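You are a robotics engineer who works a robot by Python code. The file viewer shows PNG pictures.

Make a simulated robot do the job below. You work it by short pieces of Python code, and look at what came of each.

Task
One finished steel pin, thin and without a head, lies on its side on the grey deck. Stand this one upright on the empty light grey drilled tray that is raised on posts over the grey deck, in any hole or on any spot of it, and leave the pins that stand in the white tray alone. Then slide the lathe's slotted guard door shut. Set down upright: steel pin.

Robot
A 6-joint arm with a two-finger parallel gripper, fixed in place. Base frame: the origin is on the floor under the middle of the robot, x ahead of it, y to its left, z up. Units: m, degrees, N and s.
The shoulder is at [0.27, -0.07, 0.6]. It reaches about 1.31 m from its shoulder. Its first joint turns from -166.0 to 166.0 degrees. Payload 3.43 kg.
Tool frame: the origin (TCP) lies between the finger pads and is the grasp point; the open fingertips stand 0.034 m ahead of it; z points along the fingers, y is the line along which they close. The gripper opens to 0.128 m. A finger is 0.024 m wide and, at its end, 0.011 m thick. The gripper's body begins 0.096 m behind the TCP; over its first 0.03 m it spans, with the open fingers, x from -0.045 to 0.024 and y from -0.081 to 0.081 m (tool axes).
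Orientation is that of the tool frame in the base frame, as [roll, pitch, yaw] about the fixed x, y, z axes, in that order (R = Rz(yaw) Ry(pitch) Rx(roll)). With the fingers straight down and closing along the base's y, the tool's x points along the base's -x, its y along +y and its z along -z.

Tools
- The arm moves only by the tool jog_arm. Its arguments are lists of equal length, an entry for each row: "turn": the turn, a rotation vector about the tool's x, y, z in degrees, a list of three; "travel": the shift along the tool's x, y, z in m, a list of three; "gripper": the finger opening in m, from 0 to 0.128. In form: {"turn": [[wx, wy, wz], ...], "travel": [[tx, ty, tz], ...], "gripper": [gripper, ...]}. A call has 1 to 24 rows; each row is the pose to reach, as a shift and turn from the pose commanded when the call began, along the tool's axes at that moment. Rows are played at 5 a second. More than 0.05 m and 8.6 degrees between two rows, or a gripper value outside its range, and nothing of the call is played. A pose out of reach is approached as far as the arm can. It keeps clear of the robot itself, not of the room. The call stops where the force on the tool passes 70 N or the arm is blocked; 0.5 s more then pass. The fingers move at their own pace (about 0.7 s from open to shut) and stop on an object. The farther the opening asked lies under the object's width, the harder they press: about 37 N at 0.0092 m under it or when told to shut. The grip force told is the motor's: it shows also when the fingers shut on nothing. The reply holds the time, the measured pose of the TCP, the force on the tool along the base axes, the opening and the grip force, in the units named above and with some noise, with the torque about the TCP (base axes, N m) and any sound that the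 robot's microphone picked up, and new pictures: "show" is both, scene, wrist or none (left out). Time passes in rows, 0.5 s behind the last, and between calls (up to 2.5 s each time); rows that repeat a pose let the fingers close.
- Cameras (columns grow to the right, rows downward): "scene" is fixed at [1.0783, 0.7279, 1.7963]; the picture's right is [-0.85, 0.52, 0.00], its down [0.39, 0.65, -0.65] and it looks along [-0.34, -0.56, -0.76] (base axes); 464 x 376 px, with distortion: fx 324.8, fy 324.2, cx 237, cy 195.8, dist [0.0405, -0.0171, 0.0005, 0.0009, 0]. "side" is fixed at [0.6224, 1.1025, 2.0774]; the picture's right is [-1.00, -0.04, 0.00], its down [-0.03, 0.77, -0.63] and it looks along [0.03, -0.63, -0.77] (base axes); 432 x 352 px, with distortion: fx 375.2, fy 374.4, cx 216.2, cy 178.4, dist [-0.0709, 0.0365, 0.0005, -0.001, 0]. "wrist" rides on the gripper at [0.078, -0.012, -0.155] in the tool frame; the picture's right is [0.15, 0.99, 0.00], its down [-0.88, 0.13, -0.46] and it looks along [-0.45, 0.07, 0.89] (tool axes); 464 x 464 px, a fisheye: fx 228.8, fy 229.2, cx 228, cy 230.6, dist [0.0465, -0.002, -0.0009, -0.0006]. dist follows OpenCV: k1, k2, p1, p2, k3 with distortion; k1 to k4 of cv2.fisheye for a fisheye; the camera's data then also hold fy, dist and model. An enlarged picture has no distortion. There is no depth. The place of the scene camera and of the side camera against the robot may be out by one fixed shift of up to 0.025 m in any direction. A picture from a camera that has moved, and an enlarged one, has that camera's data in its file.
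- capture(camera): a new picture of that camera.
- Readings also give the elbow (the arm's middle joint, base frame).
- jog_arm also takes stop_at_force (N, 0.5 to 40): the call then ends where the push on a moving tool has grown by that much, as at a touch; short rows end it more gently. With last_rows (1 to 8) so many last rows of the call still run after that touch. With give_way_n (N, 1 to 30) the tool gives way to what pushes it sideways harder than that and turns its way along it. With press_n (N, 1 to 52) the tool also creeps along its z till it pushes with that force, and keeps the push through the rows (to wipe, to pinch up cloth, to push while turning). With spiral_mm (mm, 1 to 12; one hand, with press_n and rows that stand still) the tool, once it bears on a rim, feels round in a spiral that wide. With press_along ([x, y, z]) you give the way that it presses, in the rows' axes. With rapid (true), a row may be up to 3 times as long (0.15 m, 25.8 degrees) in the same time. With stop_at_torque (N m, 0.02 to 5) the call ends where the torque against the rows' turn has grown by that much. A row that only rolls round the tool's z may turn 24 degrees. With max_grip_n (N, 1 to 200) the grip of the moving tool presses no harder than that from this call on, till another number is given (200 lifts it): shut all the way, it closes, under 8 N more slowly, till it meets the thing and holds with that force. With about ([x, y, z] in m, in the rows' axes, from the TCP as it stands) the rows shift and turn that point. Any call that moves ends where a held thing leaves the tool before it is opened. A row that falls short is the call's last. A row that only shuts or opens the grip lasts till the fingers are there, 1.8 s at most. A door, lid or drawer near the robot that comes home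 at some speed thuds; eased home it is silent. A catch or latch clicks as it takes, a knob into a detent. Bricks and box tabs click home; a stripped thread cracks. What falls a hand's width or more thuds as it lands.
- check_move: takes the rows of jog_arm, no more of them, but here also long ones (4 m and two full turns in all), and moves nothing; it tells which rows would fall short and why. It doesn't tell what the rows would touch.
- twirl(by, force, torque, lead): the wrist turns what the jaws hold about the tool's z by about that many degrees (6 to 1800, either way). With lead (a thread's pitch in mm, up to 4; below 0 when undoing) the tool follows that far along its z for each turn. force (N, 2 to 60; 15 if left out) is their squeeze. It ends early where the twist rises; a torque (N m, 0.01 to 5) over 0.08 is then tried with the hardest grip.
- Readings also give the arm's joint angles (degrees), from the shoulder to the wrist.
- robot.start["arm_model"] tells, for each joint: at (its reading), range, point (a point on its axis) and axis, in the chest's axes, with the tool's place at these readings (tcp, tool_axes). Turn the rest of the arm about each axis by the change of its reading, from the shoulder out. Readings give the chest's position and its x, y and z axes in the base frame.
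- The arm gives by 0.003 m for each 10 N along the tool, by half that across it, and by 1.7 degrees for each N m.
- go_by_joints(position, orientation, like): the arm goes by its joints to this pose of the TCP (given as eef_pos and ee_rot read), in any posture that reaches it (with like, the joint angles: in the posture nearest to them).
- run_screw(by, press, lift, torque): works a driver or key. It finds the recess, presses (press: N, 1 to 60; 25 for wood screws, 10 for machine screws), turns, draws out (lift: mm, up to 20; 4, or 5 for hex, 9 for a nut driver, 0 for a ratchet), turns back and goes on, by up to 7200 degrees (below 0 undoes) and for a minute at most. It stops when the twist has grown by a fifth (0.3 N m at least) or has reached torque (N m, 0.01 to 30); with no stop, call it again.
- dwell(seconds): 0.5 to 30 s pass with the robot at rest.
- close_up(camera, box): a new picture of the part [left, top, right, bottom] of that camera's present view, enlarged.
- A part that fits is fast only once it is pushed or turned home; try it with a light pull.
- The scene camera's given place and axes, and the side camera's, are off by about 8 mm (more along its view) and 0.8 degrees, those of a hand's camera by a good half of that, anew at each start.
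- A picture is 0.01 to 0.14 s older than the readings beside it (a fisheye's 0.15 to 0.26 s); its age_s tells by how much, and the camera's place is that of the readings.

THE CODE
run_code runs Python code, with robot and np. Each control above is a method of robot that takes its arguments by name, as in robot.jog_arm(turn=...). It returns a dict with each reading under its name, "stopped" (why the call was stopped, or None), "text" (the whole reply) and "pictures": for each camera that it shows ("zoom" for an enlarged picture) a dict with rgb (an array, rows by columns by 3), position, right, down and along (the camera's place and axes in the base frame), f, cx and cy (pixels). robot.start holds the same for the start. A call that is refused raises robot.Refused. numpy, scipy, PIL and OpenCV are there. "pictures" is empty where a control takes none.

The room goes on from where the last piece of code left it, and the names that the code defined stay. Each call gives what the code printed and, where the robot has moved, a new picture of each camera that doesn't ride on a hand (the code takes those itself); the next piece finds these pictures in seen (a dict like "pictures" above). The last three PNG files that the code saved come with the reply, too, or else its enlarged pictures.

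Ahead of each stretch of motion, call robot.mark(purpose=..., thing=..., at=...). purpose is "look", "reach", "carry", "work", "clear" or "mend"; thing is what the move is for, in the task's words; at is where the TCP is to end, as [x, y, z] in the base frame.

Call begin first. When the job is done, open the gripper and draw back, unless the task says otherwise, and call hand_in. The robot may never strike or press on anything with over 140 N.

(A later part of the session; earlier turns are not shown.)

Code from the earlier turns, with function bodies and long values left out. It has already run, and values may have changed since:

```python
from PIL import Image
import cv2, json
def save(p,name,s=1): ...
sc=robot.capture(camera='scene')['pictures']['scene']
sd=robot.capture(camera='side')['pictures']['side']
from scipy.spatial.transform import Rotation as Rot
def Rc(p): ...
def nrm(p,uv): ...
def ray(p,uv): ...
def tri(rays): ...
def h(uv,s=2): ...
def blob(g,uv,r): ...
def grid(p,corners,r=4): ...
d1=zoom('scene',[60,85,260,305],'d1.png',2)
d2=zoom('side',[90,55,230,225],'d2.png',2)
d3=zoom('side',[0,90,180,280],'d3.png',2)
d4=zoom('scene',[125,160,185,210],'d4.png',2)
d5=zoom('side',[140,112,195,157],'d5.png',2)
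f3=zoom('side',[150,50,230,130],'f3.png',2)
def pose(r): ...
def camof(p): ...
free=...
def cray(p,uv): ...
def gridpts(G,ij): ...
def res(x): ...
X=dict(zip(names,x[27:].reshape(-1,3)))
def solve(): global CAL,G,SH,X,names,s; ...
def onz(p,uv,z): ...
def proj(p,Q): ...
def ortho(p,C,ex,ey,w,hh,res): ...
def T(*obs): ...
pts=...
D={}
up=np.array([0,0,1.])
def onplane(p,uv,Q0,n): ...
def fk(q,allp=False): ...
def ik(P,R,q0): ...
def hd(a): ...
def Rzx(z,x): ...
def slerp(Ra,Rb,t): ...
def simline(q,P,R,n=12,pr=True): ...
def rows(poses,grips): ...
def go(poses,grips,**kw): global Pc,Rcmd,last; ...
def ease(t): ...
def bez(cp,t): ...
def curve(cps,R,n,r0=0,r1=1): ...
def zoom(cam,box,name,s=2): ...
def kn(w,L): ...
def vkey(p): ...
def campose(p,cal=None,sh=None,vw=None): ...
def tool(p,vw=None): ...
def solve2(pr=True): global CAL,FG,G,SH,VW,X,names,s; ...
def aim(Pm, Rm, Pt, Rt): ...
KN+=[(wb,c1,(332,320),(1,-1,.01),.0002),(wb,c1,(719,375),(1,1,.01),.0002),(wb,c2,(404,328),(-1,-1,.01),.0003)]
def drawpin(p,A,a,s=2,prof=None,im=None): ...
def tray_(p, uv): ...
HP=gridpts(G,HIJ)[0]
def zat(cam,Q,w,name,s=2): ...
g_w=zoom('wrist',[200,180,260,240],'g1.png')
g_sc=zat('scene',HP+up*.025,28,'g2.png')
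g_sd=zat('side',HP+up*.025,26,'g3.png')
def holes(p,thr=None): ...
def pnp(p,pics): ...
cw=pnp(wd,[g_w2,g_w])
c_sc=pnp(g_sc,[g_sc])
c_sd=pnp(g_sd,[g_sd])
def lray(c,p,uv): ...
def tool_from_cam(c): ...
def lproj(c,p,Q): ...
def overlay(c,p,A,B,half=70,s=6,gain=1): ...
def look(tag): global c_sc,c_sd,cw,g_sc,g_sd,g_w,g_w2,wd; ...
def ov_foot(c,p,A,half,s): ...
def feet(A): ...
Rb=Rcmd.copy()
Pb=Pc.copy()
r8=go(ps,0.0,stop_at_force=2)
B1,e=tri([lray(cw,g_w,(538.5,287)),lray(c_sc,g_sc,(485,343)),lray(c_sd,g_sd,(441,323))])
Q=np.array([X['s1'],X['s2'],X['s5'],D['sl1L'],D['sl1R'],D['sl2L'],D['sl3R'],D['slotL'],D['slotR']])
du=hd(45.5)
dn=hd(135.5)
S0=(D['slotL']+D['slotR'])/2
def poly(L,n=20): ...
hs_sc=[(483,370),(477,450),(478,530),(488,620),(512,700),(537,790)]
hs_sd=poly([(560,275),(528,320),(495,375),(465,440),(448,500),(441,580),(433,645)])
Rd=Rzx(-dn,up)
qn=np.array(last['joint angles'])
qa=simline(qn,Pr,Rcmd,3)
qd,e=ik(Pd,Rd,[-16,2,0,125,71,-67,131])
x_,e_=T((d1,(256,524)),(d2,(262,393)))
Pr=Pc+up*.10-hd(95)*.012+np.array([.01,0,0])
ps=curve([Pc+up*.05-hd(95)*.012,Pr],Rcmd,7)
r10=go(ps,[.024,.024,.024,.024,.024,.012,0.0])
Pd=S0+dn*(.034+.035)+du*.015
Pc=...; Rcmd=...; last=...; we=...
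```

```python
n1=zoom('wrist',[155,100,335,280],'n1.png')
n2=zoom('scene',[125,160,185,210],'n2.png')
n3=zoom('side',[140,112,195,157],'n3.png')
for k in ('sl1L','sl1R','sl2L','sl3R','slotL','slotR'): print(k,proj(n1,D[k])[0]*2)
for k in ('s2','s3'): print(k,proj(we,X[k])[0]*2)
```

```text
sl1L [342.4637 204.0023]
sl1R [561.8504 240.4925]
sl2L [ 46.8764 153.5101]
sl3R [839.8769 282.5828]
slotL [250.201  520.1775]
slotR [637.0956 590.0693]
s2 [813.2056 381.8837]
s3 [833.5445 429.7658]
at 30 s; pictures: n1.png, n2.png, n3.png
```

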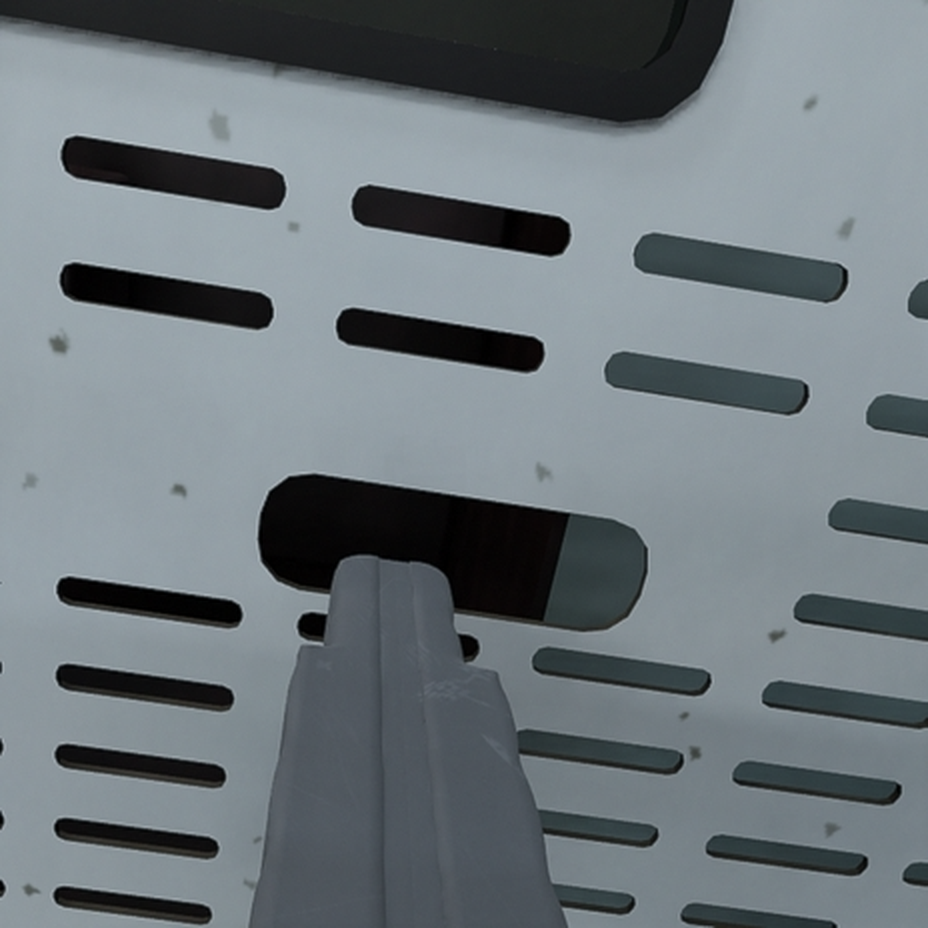

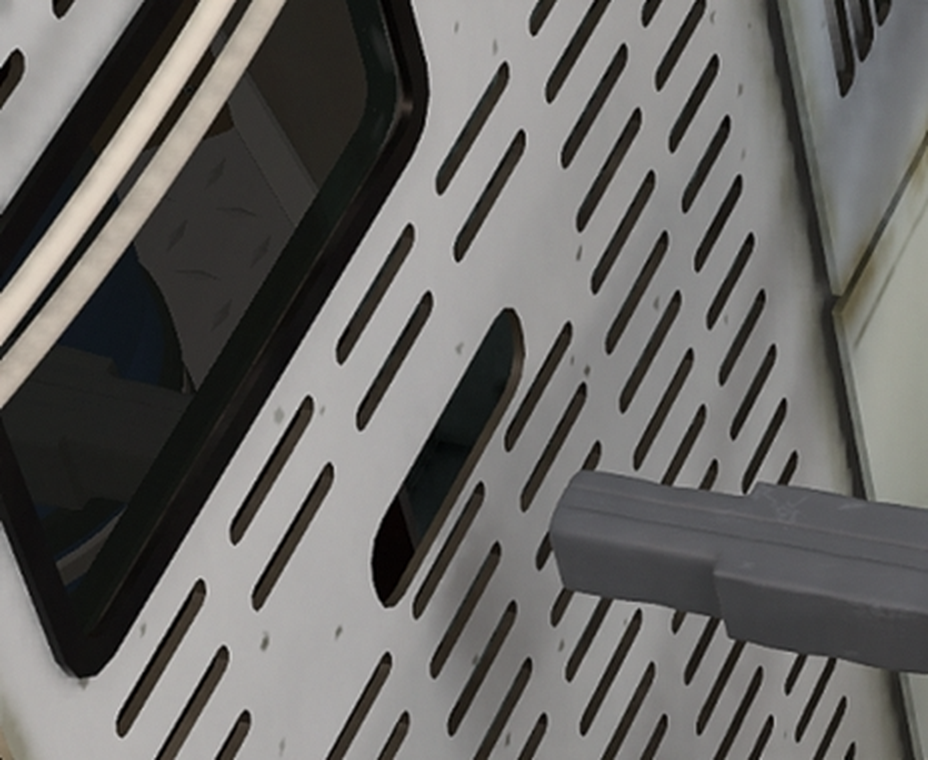

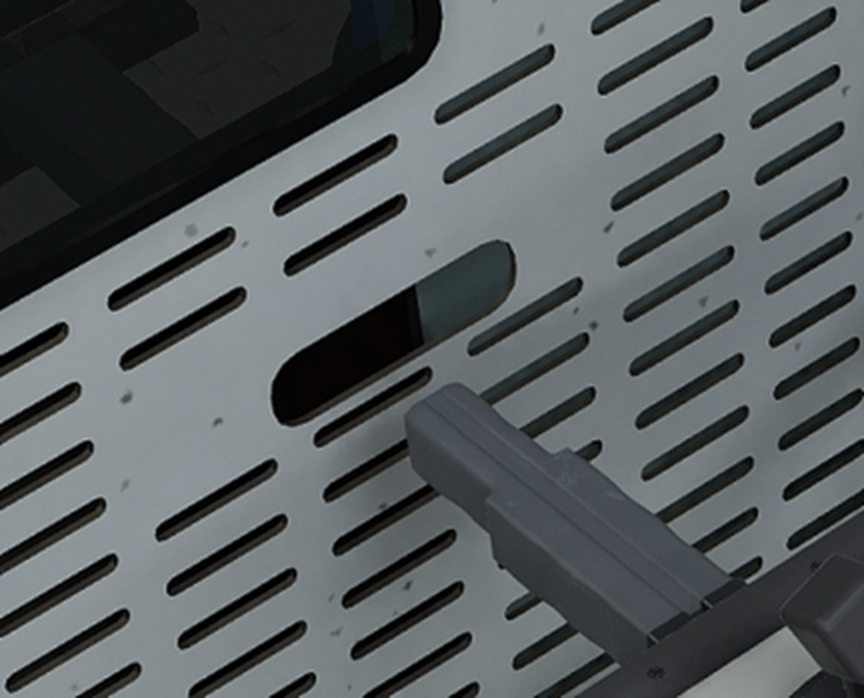

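```python
free['k1']=[(d4,(459,349)),(d5,(430,252)),(n1,(543,471))]
free['k2']=[(d4,(338.5,632)),(d5,(217.5,422)),(n1,(179,490))]
free['k3']=[(d4,(265,641)),(d5,(126,398)),(n1,(59,343))]
free['k4']=[(d4,(279,415)),(d5,(191,231)),(n1,(220,127))]
free['k5']=[(d4,(587,371)),(d5,(593.5,325)),(n1,(695,753))]
free['s2'].append((we,(813.5,383)));free['s3'].append((we,(833.5,431)))
KN+=[(we,n1,(396,561),(1,0,0),.0003)]
solve2()
P,R=tool(we);print('tool',P,P-Pc,np.degrees(Rot.from_matrix(R@Rcmd.T).as_rotvec()))
K=np.array([X['k%d'%i] for i in range(1,6)]);print('plane n',K@dn,K@du,[X[k]@dn for k in('s1','s2','s5','s6')])
K0=K.mean(0);tip=P+R[:,2]*.034
print('tip from door',(tip-K0)@dn)
for nm,uv in dict(L=(259,535),R=(648,566),top=(440,494),top2=(570,514),bot=(330,592),bot2=(545,626)).items():
    q=onplane(n1,h(uv),K0,dn);print(nm,((q-tip)@du*1000).round(1),((q-tip)[2]*1000).round(1))
print(proj(n2,P+R@[.012,0,.034])*2,proj(n3,P+R@[.012,0,.034])*2)
for uv in [(88,241),(328,650),(478,60),(582,466)]:
    q=onplane(d3,h(uv),K0,dn);print(uv,q,(q-tip)@du)
```

```text
46.90997779716517 696
[[-0.0035 -0.0025 -0.0046]
 [ 0.0001  0.0017  0.0044]
 [-0.0026  0.0001  0.0073]] [[ 0.3691  0.2263 -0.1592]
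 [ 0.4782 -0.4509  0.079 ]
 [ 0.5264 -0.2475 -0.0939]] [ 0.014  -0.0136  0.0033] [0.0117 0.0008 0.0338]
[ 527.824   166.7962  733.9914 2364.2299   13.3929   18.51  ] 135.46039262053142
(np.float64(0.2076), np.float64(0.5525), np.float64(0.8379)) [-1.0914 -0.295   0.0496] [ 0.01   -0.0076 -0.0628]
(np.float64(0.2078), np.float64(0.5509), np.float64(0.8919)) [ 1.7534  0.1222 -1.5011] [ 0.0567  0.0691 -0.0413]
(np.float64(0.5756), np.float64(0.1877), np.float64(1.2902)) [-0.3322 -0.3057  1.3072] [-0.0187  0.0094 -0.0354]
(np.float64(0.791), np.float64(0.0384), np.float64(0.9836)) [ 0.1075  0.5376 -0.0043] [-0.0843  0.1129  0.0714]
pinA [0.3284 0.4492 0.6815] [0.0004 0.0002 0.0003 0.0004 0.0001]
pinB [0.3006 0.4766 0.6843] [0.0001 0.0002 0.0002 0.0003 0.0002]
dhole [0.3998 0.487  0.679 ] [0.0002 0.     0.0001 0.0001 0.0003 0.    ]
bolt [0.2842 0.4107 0.6886] [0.0002 0.     0.0003 0.0004 0.0001]
[0.6621 0.8026 0.7689 0.1965 1.0745 0.1068 0.1155 3.2291 3.5728 0.5108 0.1016 1.2169 0.9482]
tool [ 0.893  -0.0775  0.9044] [-0.0007  0.0007 -0.002 ] [0.1749 0.2927 0.0658]
plane n [-0.7626 -0.7634 -0.7637 -0.7634 -0.7623] [0.539  0.618  0.645  0.6149 0.4851] [np.float64(-0.7591520551086093), np.float64(-0.7601429314778765), np.float64(-0.7601441920887395), np.float64(-0.7591438750228974)]
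tip from door 0.037871497800940755
L 28.6 -0.0
R -60.6 6.1
top -10.3 15.5
top2 -40.0 15.4
bot 10.8 -11.3
bot2 -40.6 -12.2
[[562.1419 501.1607]] [[426.8726 398.6786]]
(88, 241) [1.3468 0.2818 1.1926] 0.5743095607038262
(328, 650) [1.3575 0.2927 0.3983] 0.5895492842350545
(478, 60) [ 1.0577 -0.0124  1.1694] 0.16179936268940892
(582, 466) [ 1.0589 -0.0111  0.4085] 0.1636087701922832
at 30 s; pictures: none, as the robot has not moved
```

```python
a=onz(d3,h((88,241)),1.195);b=onz(f3,h((487,104)),1.195);print(np.degrees(np.arctan2(*(a-b)[[1,0]])),a@dn,b@dn)
a=onz(d3,h((328,650)),.405);b=onz(d2,h((608,527)),.405);print(np.degrees(np.arctan2(*(a-b)[[1,0]])),a@dn,b@dn)
j1=zoom('side',[5,135,115,275],'j1.png')
j2=zoom('wrist',[0,20,130,330],'j2.png')
Pi=Pc+up*.0018-dn*.052+du*.006
print(robot.check_move(**rows([(Pi,Rd),(Pi+du*.2,Rd),(Pi+du*.47,Rd)],0))['text'])
```

```text
45.05091897180486 -0.7601459583034593 -0.7539717367807813
44.57930506121371 -0.7588090705749583 -0.7460424125985734
every row is in reach
at 30 s; pictures: scene, side, j1.png, j2.png
```

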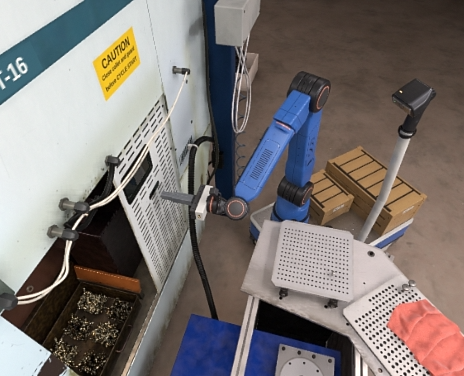

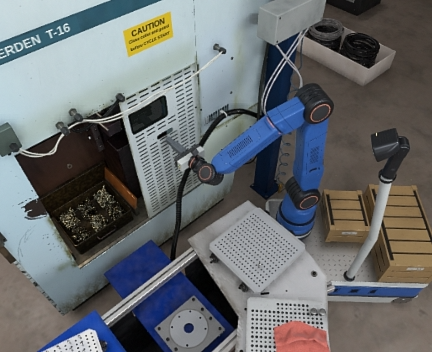

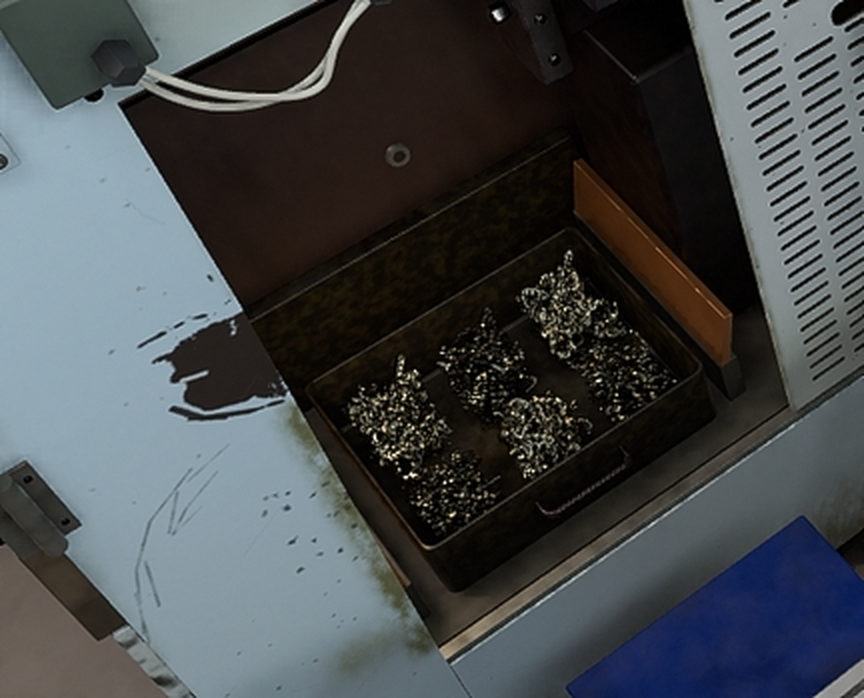

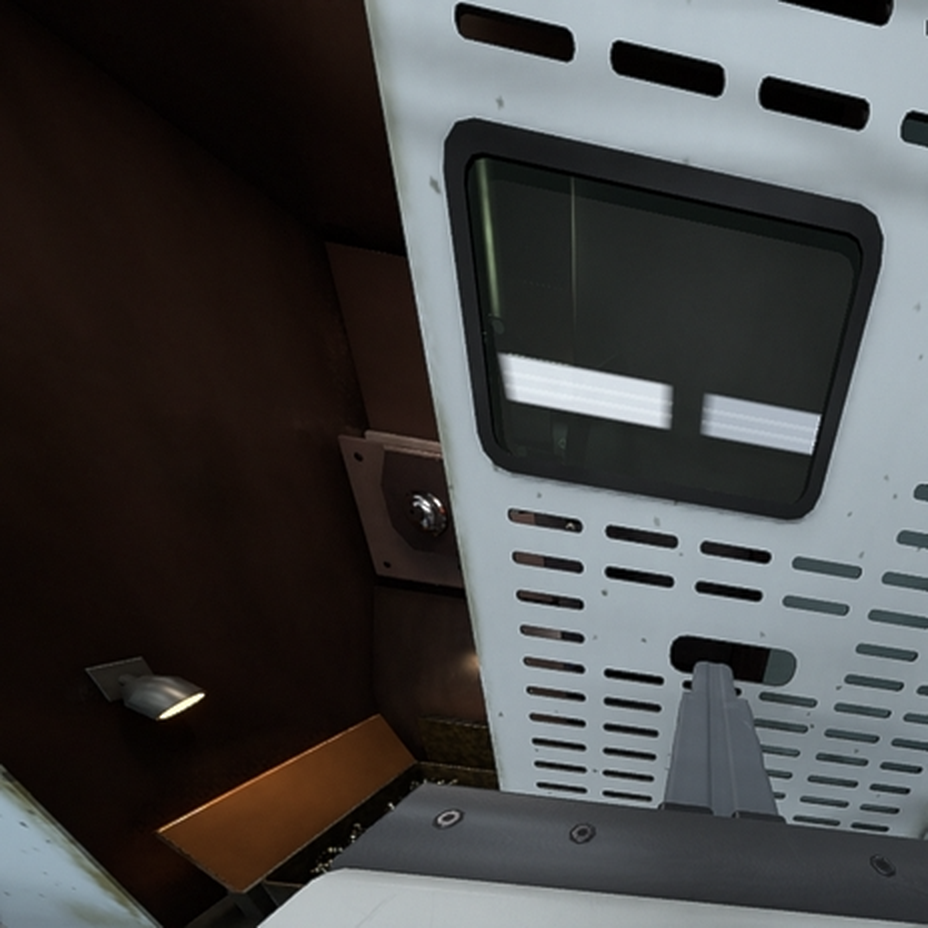

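```python
robot.mark(purpose='reach',thing="lathe's slotted guard door",at=Pi.tolist())
cp=[Pc.copy(),Pi+dn*.03,Pi]
ps=[(bez(cp,t),Rd) for t in np.linspace(0,1,12)[1:]]
r12=go(ps,0.0,stop_at_force=6)
n1=zoom('wrist',[175,145,305,275],'n1.png')
n3=zoom('side',[140,112,195,157],'n3.png')
```

```text
t: 32.7
eef_pos: [0.9347, -0.1105, 0.9081]
ee_rot: [177.1, -89.7, -41.5]
force: [-0.1, -0.3, -0.8]
moment: [0.0, 0.01, 0.0]
grip_width: 0.0
grasp_force: 28.7
joint angles: [-15.6, 4.0, 0.0, 122.7, 71.1, -66.2, 130.7]
elbow: [0.3538, -0.0458, 1.1659]
joints allow a turn about the tool's z of: [40.0, -300.0]
chest position: [0.2707, -0.0005, 0.5987]
chest axes: [[1.0, 0.0, -0.0016], [0.0, 1.0, 0.0004], [0.0016, -0.0004, 1.0]]
meas-cmd mm [-0.3192 -0.1613 -0.1593] deg [0.199  0.2245 0.1   ]
at 33 s; pictures: scene, side, n1.png, n3.png
```

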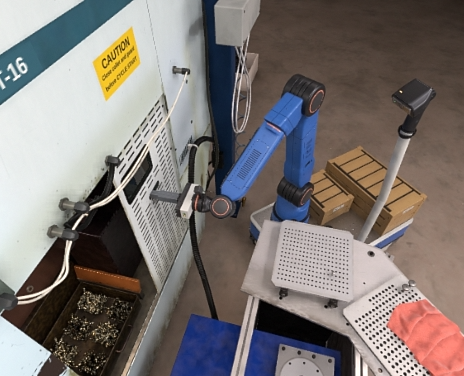

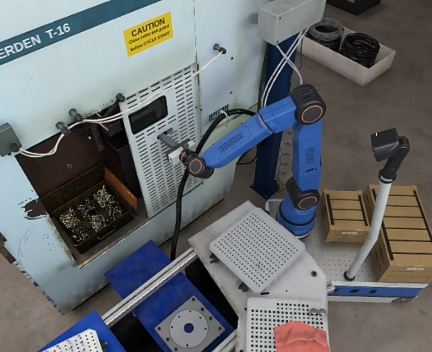

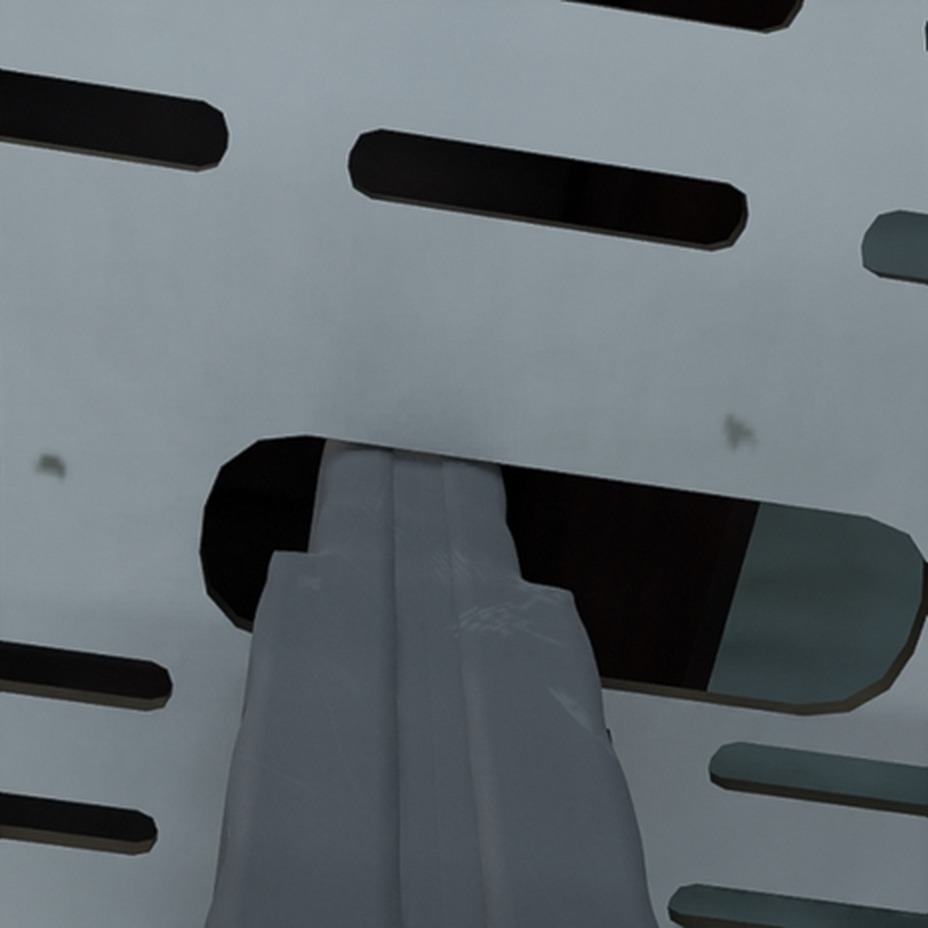

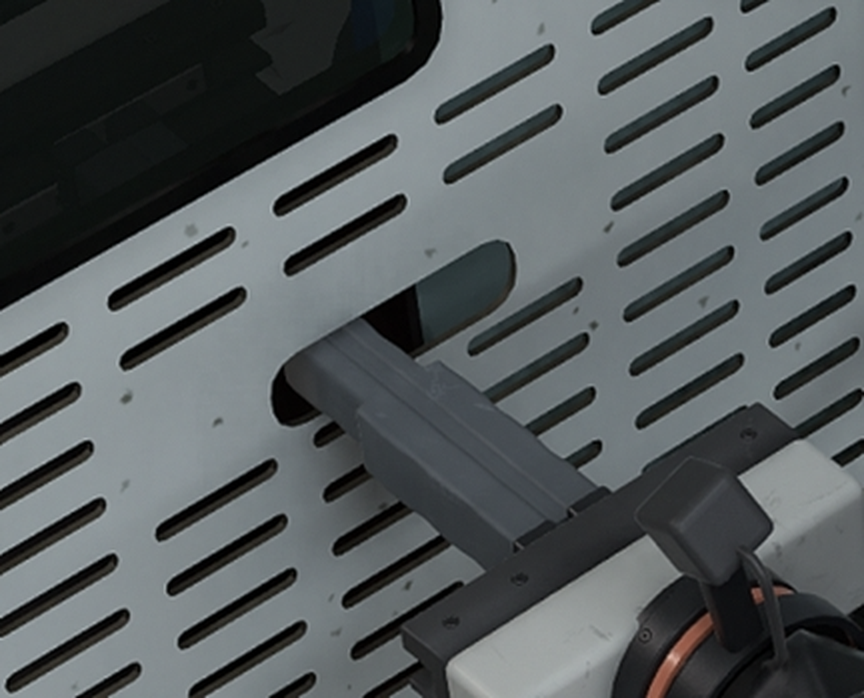

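```python
ds=hd(45.2);Pin=Pc.copy()
robot.mark(purpose='work',thing="lathe's slotted guard door",at=(Pin+ds*.42).tolist())
r13=go(curve([Pin+ds*.34],Rd,24),0.0)
n1=zoom('wrist',[175,145,305,275],'n1.png')
dd2=zoom('side',[0,50,240,280],'dd.png')
wf=robot.capture(camera='wrist')['pictures']['wrist'];save(wf,'wf.png',2)
```

```text
max step 0.02218945267740873 0.0
t: 37.8
eef_pos: [1.174, 0.1289, 0.9083]
ee_rot: [-147.2, -89.9, -77.7]
force: [-3.9, -5.8, 0.3]
moment: [0.0, 0.08, -0.16]
grip_width: 0.0
grasp_force: 28.8
joint angles: [-27.4, 32.9, 0.0, 79.7, 83.0, -73.6, 113.7]
elbow: [0.5799, 0.089, 1.0583]
joints allow a turn about the tool's z of: [50.0, -280.0]
chest position: [0.2709, -0.0003, 0.5986]
chest axes: [[1.0, 0.0, -0.0019], [0.0, 1.0, -0.0001], [0.0019, 0.0001, 1.0]]
meas-cmd mm [-0.5948 -2.0153  0.0407] deg [ 0.0976  0.0216 -0.4   ]
at 38 s; pictures: scene, side, n1.png, dd.png, wf.png
```

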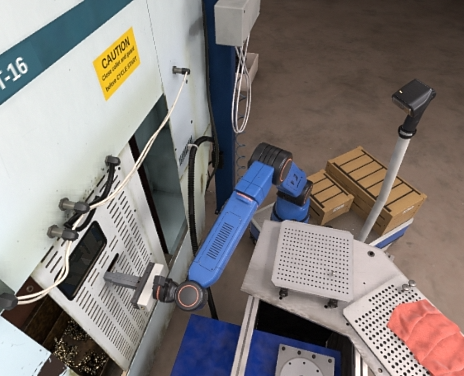

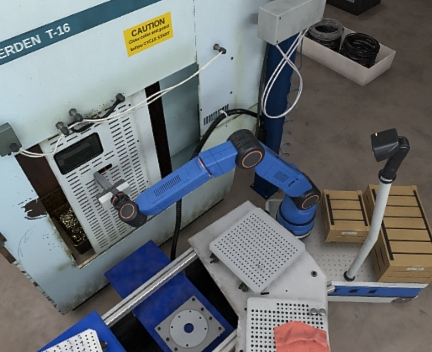

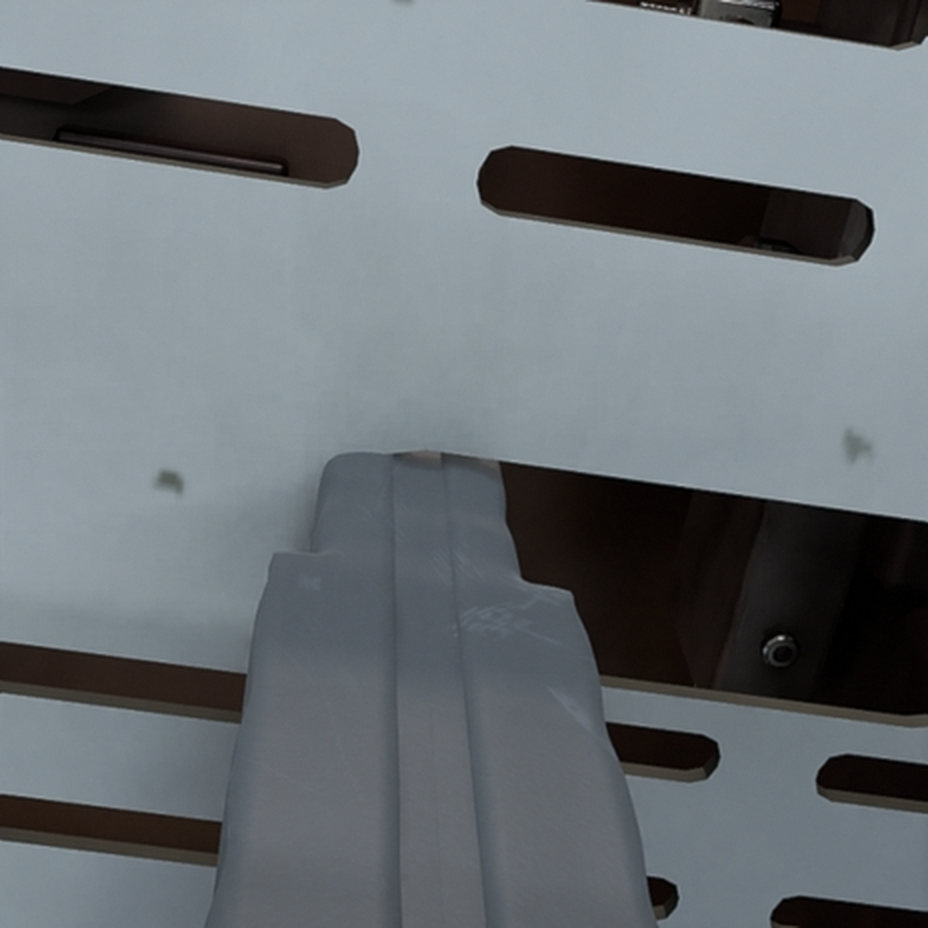

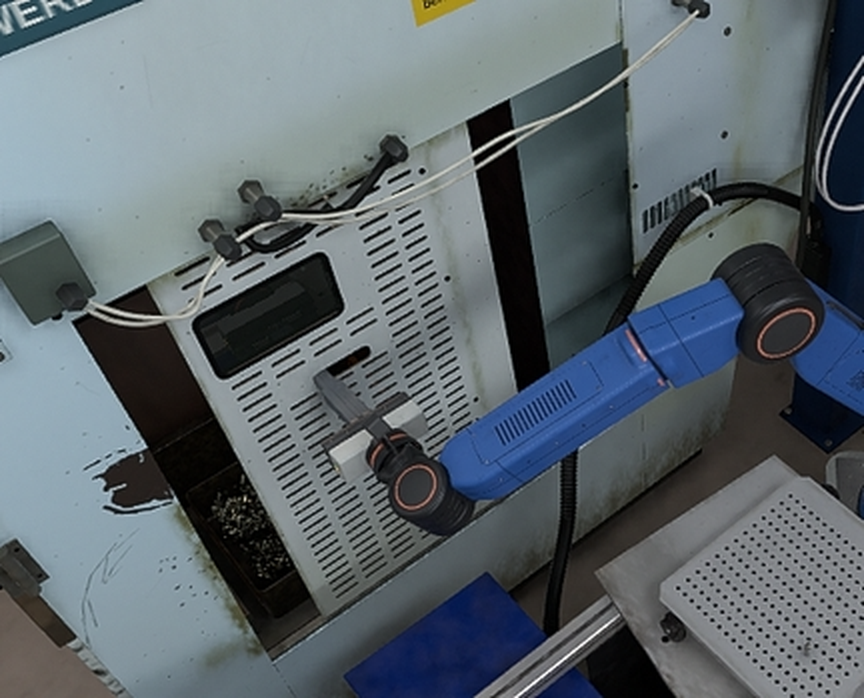

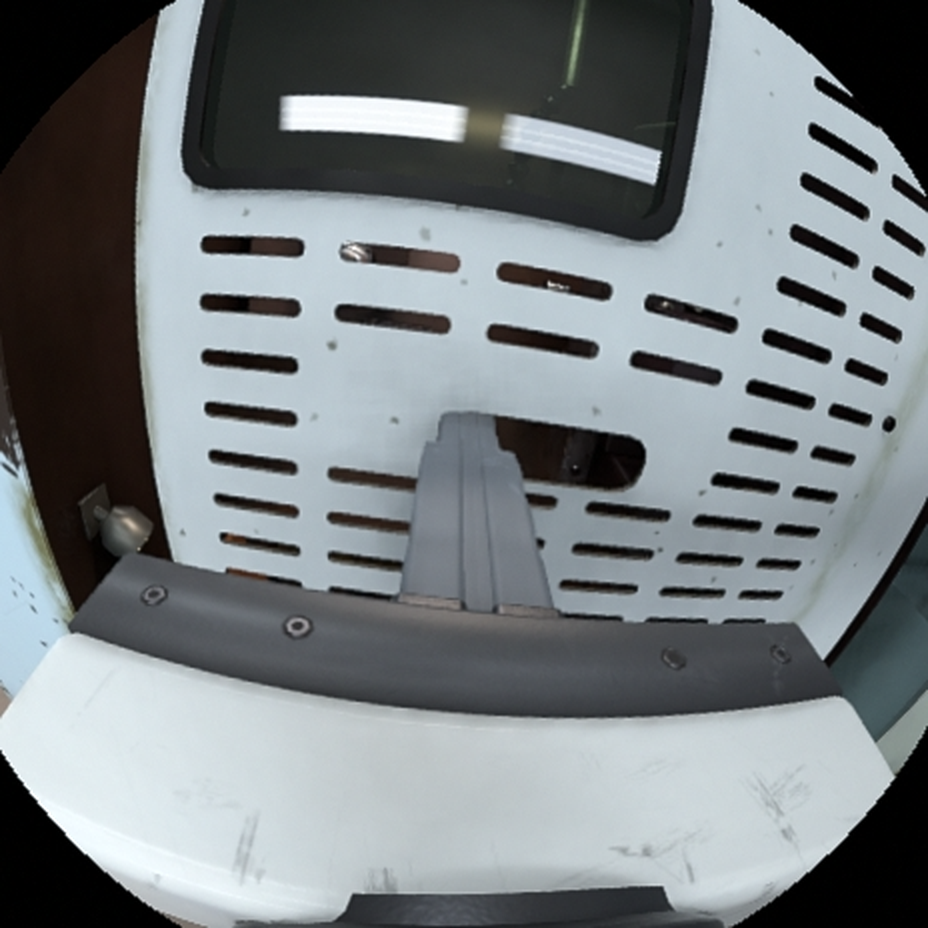

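```python
for uv in [(148,284),(322,620),(73,318),(272,658)]:
    q=onplane(dd2,h(uv),K0,dn);print(uv,q,(q-S0)@du)
Pb=Pc.copy()
dist=[.018,.036,.054,.070]+[.070+.002*i for i in range(1,21)]
robot.mark(purpose='work',thing="lathe's slotted guard door",at=(Pb+ds*.09).tolist())
r14=go([(Pb+ds*d,Rd) for d in dist],0.0,stop_at_force=10)
print('travel',(np.array(r14['eef_pos'])-Pin)@ds)
dd2=zoom('side',[0,50,240,280],'dd.png')
j1=zoom('side',[5,135,115,275],'j1.png')
wf=robot.capture(camera='wrist')['pictures']['wrist'];save(wf,'wf.png',2)
```

```text
(148, 284) [1.2857 0.2196 1.1905] 0.5021568584139626
(322, 620) [1.2885 0.2225 0.4044] 0.5061782831923123
(73, 318) [1.3454 0.2804 1.1962] 0.5872954903134879
(272, 658) [1.3559 0.2911 0.3976] 0.6023085756461131
t: 44.7
eef_pos: [1.2437, 0.2016, 0.9074]
ee_rot: [163.3, -89.9, -28.0]
force: [-3.3, -5.1, 0.3]
moment: [-0.04, -0.05, -0.16]
grip_width: 0.0
grasp_force: 28.7
joint angles: [-29.4, 43.7, 0.0, 60.0, 86.2, -74.7, 104.3]
elbow: [0.6445, 0.1426, 0.9809]
joints allow a turn about the tool's z of: [60.0, -270.0]
chest position: [0.271, 0.0001, 0.5985]
chest axes: [[1.0, 0.0002, -0.0021], [-0.0002, 1.0, -0.0005], [0.0021, 0.0005, 1.0]]
stopped in row 22: the force on the tool changed by as much as was asked; the commanded pose now lies on the row's line, as far along as the tool got
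meas-cmd mm [-8.4046 -7.3681 -0.8593] deg [ 0.0468  0.0884 -0.2   ]
travel 0.4388496561644488
at 45 s; pictures: scene, side, dd.png, j1.png, wf.png
```

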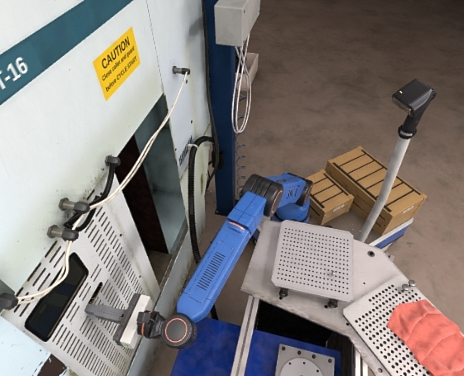

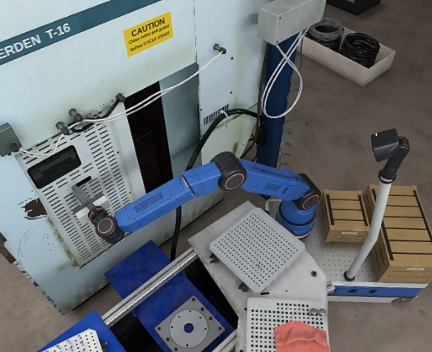

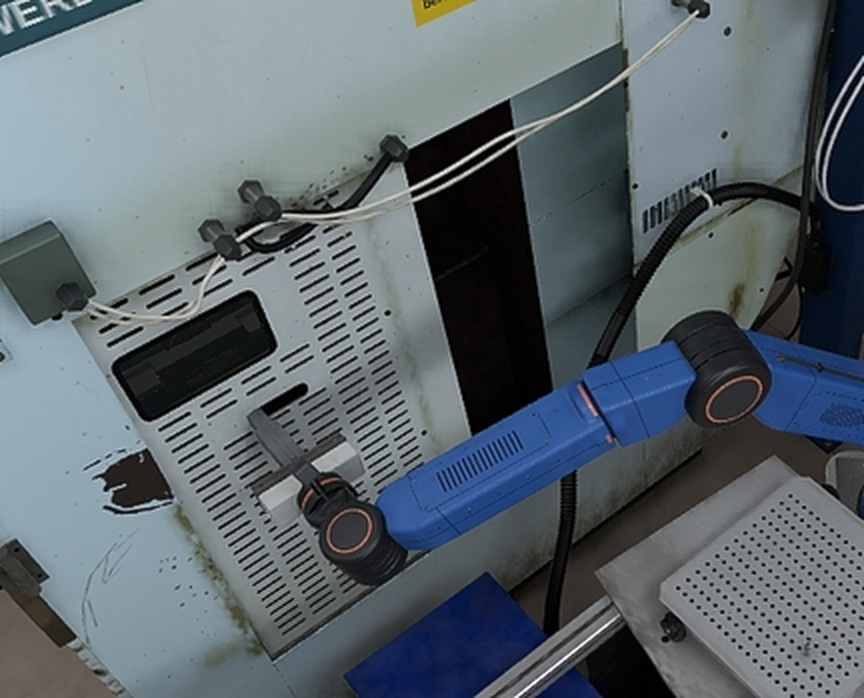

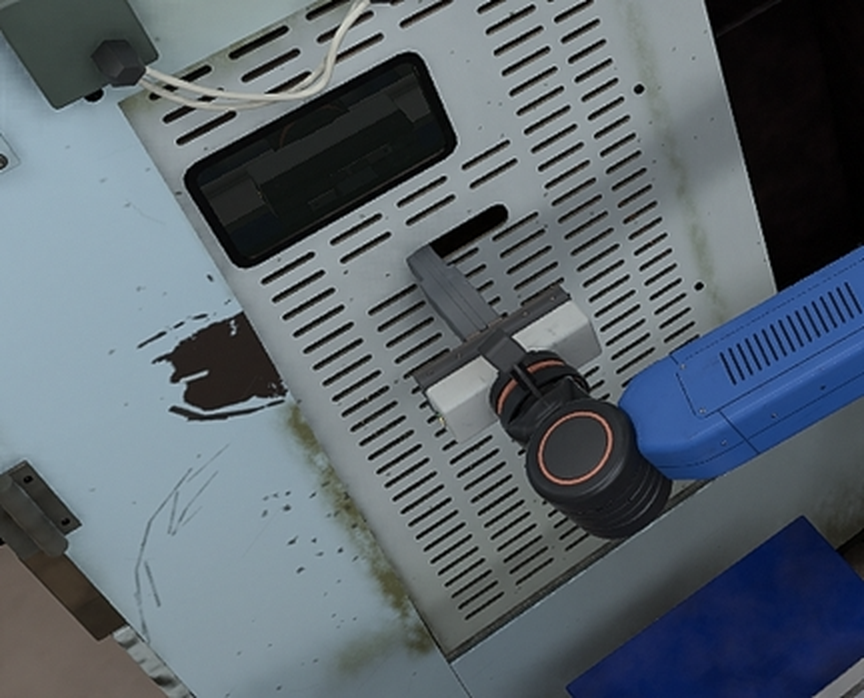

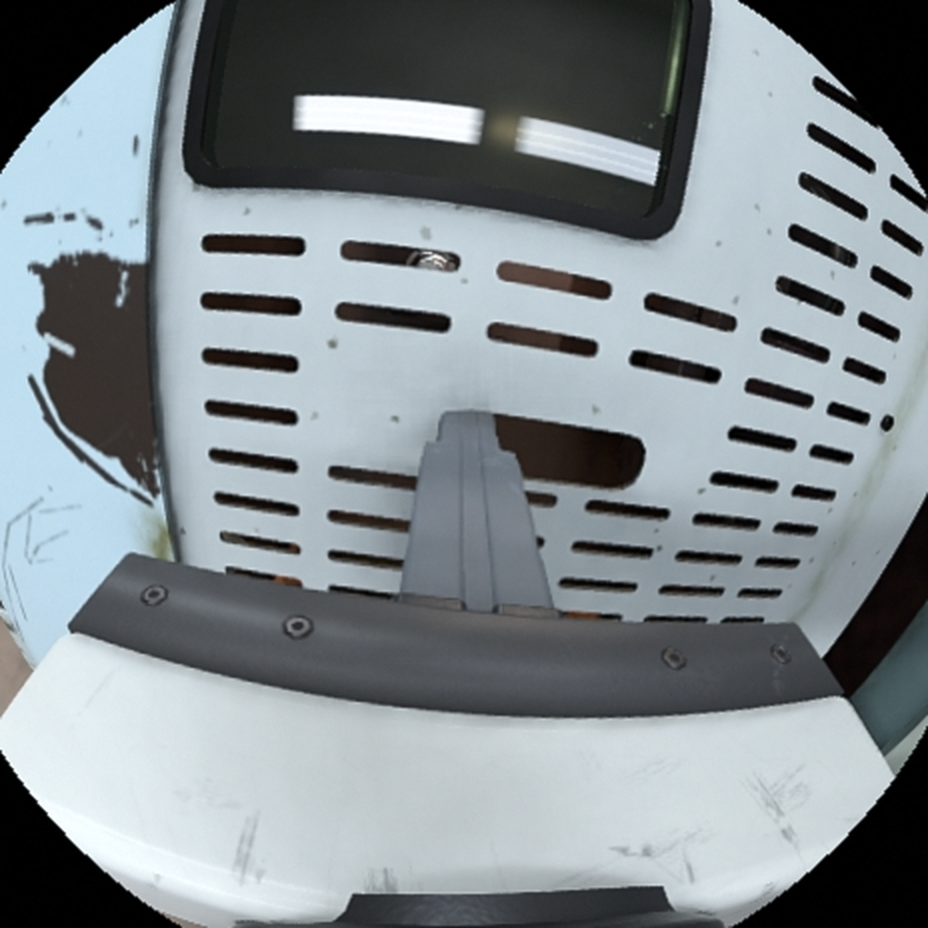

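```python
Pb=Pc.copy();Rb=Rcmd.copy()
off=[(.004,0),(.007,.004),(.009,.014),(.012,.032),(.018,.058),(.027,.088),(.037,.114),(.045,.132),(.05,.14)]
ps=[(Pb-ds*a+dn*b+up*max(0,b-.03)*.3,Rb) for a,b in off]
robot.mark(purpose='clear',thing="lathe's slotted guard door",at=ps[-1][0].tolist())
r15=go(ps,[0,0,0,0,0,.03,.07,.11,.128])
j3=zoom('side',[5,135,115,275],'j3.png')
a=j1['rgb'].astype('float32').mean(2)[10:110,100:300];b=j3['rgb'].astype('float32').mean(2)[10:110,100:300]
print('door shift px',cv2.phaseCorrelate(a,b))
u_sc=zat('scene',HP+up*.02,28,'u2.png')
u_sd=zat('side',HP+up*.02,26,'u3.png')
u4=zoom('side',[30,300,130,352],'u4.png');u5=zoom('side',[275,255,345,325],'u5.png')
Image.fromarray(np.hstack([u_sd['rgb'],u4['rgb'],u5['rgb']]).astype('uint8')).save('all.png');save(u_sc,'u2.png',2);save(j3,'j3.png',2)
```

```text
t: 47.5
eef_pos: [1.1097, 0.2638, 0.9405]
ee_rot: [105.4, -89.9, 29.9]
force: [0.6, 0.6, 0.3]
moment: [0.02, -0.02, 0.01]
grip_width: 0.1281
grasp_force: 0.1
joint angles: [-37.7, 33.6, 0.0, 74.3, 87.6, -82.7, 108.1]
elbow: [0.551, 0.1492, 1.0513]
joints allow a turn about the tool's z of: [60.0, -280.0]
chest position: [0.2709, 0.0002, 0.5986]
chest axes: [[1.0, 0.0001, -0.002], [-0.0001, 1.0, -0.0008], [0.002, 0.0008, 1.0]]
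meas-cmd mm [ 1.0868 -0.4488  0.1   ] deg [-0.0968 -0.0016  0.0001]
door shift px ((0.007001971407220253, 0.0018489394622562827), 0.9888106223583222)
at 48 s; pictures: scene, side, all.png, u2.png, j3.png
```

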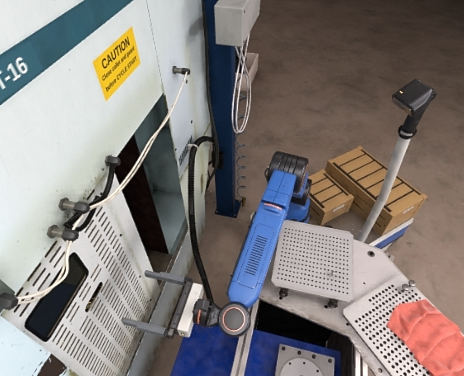

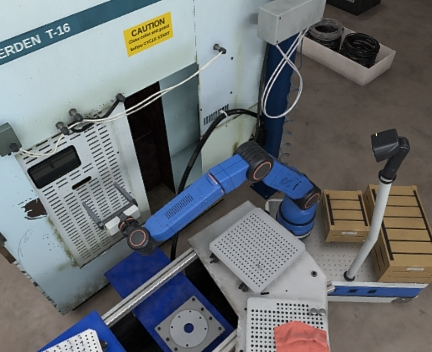

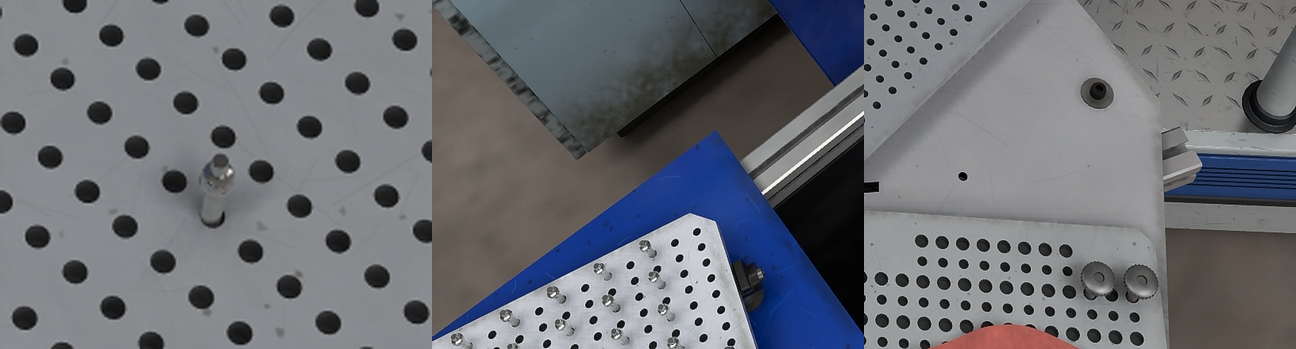

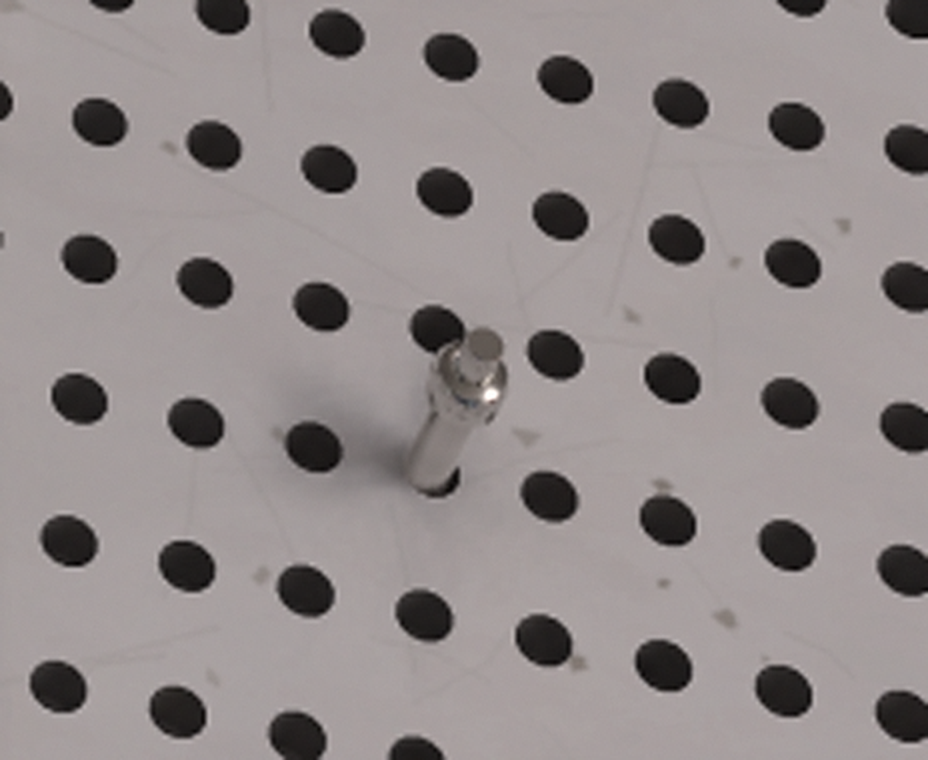

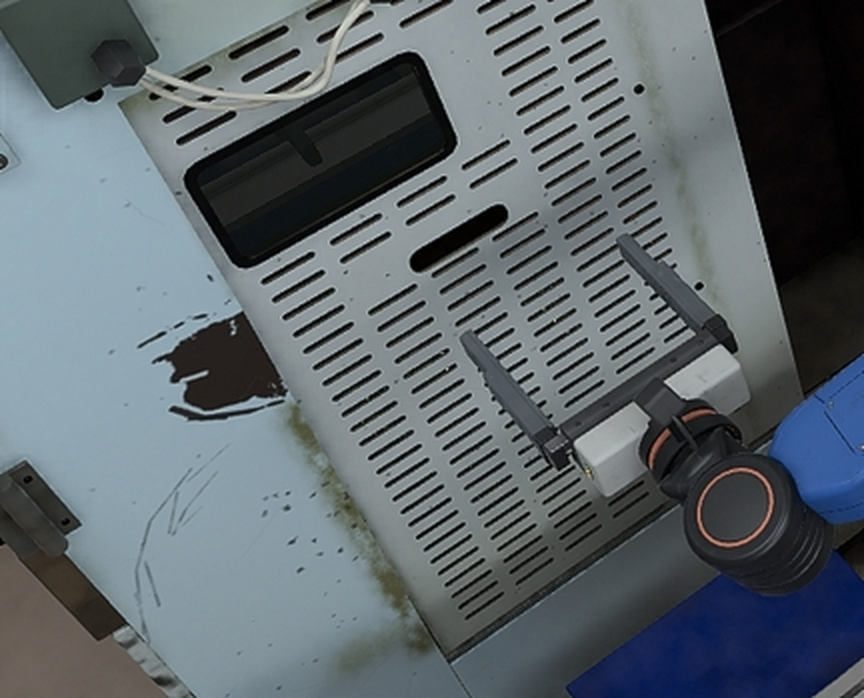

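Request:
hand_in()

```text
Handed in.
```

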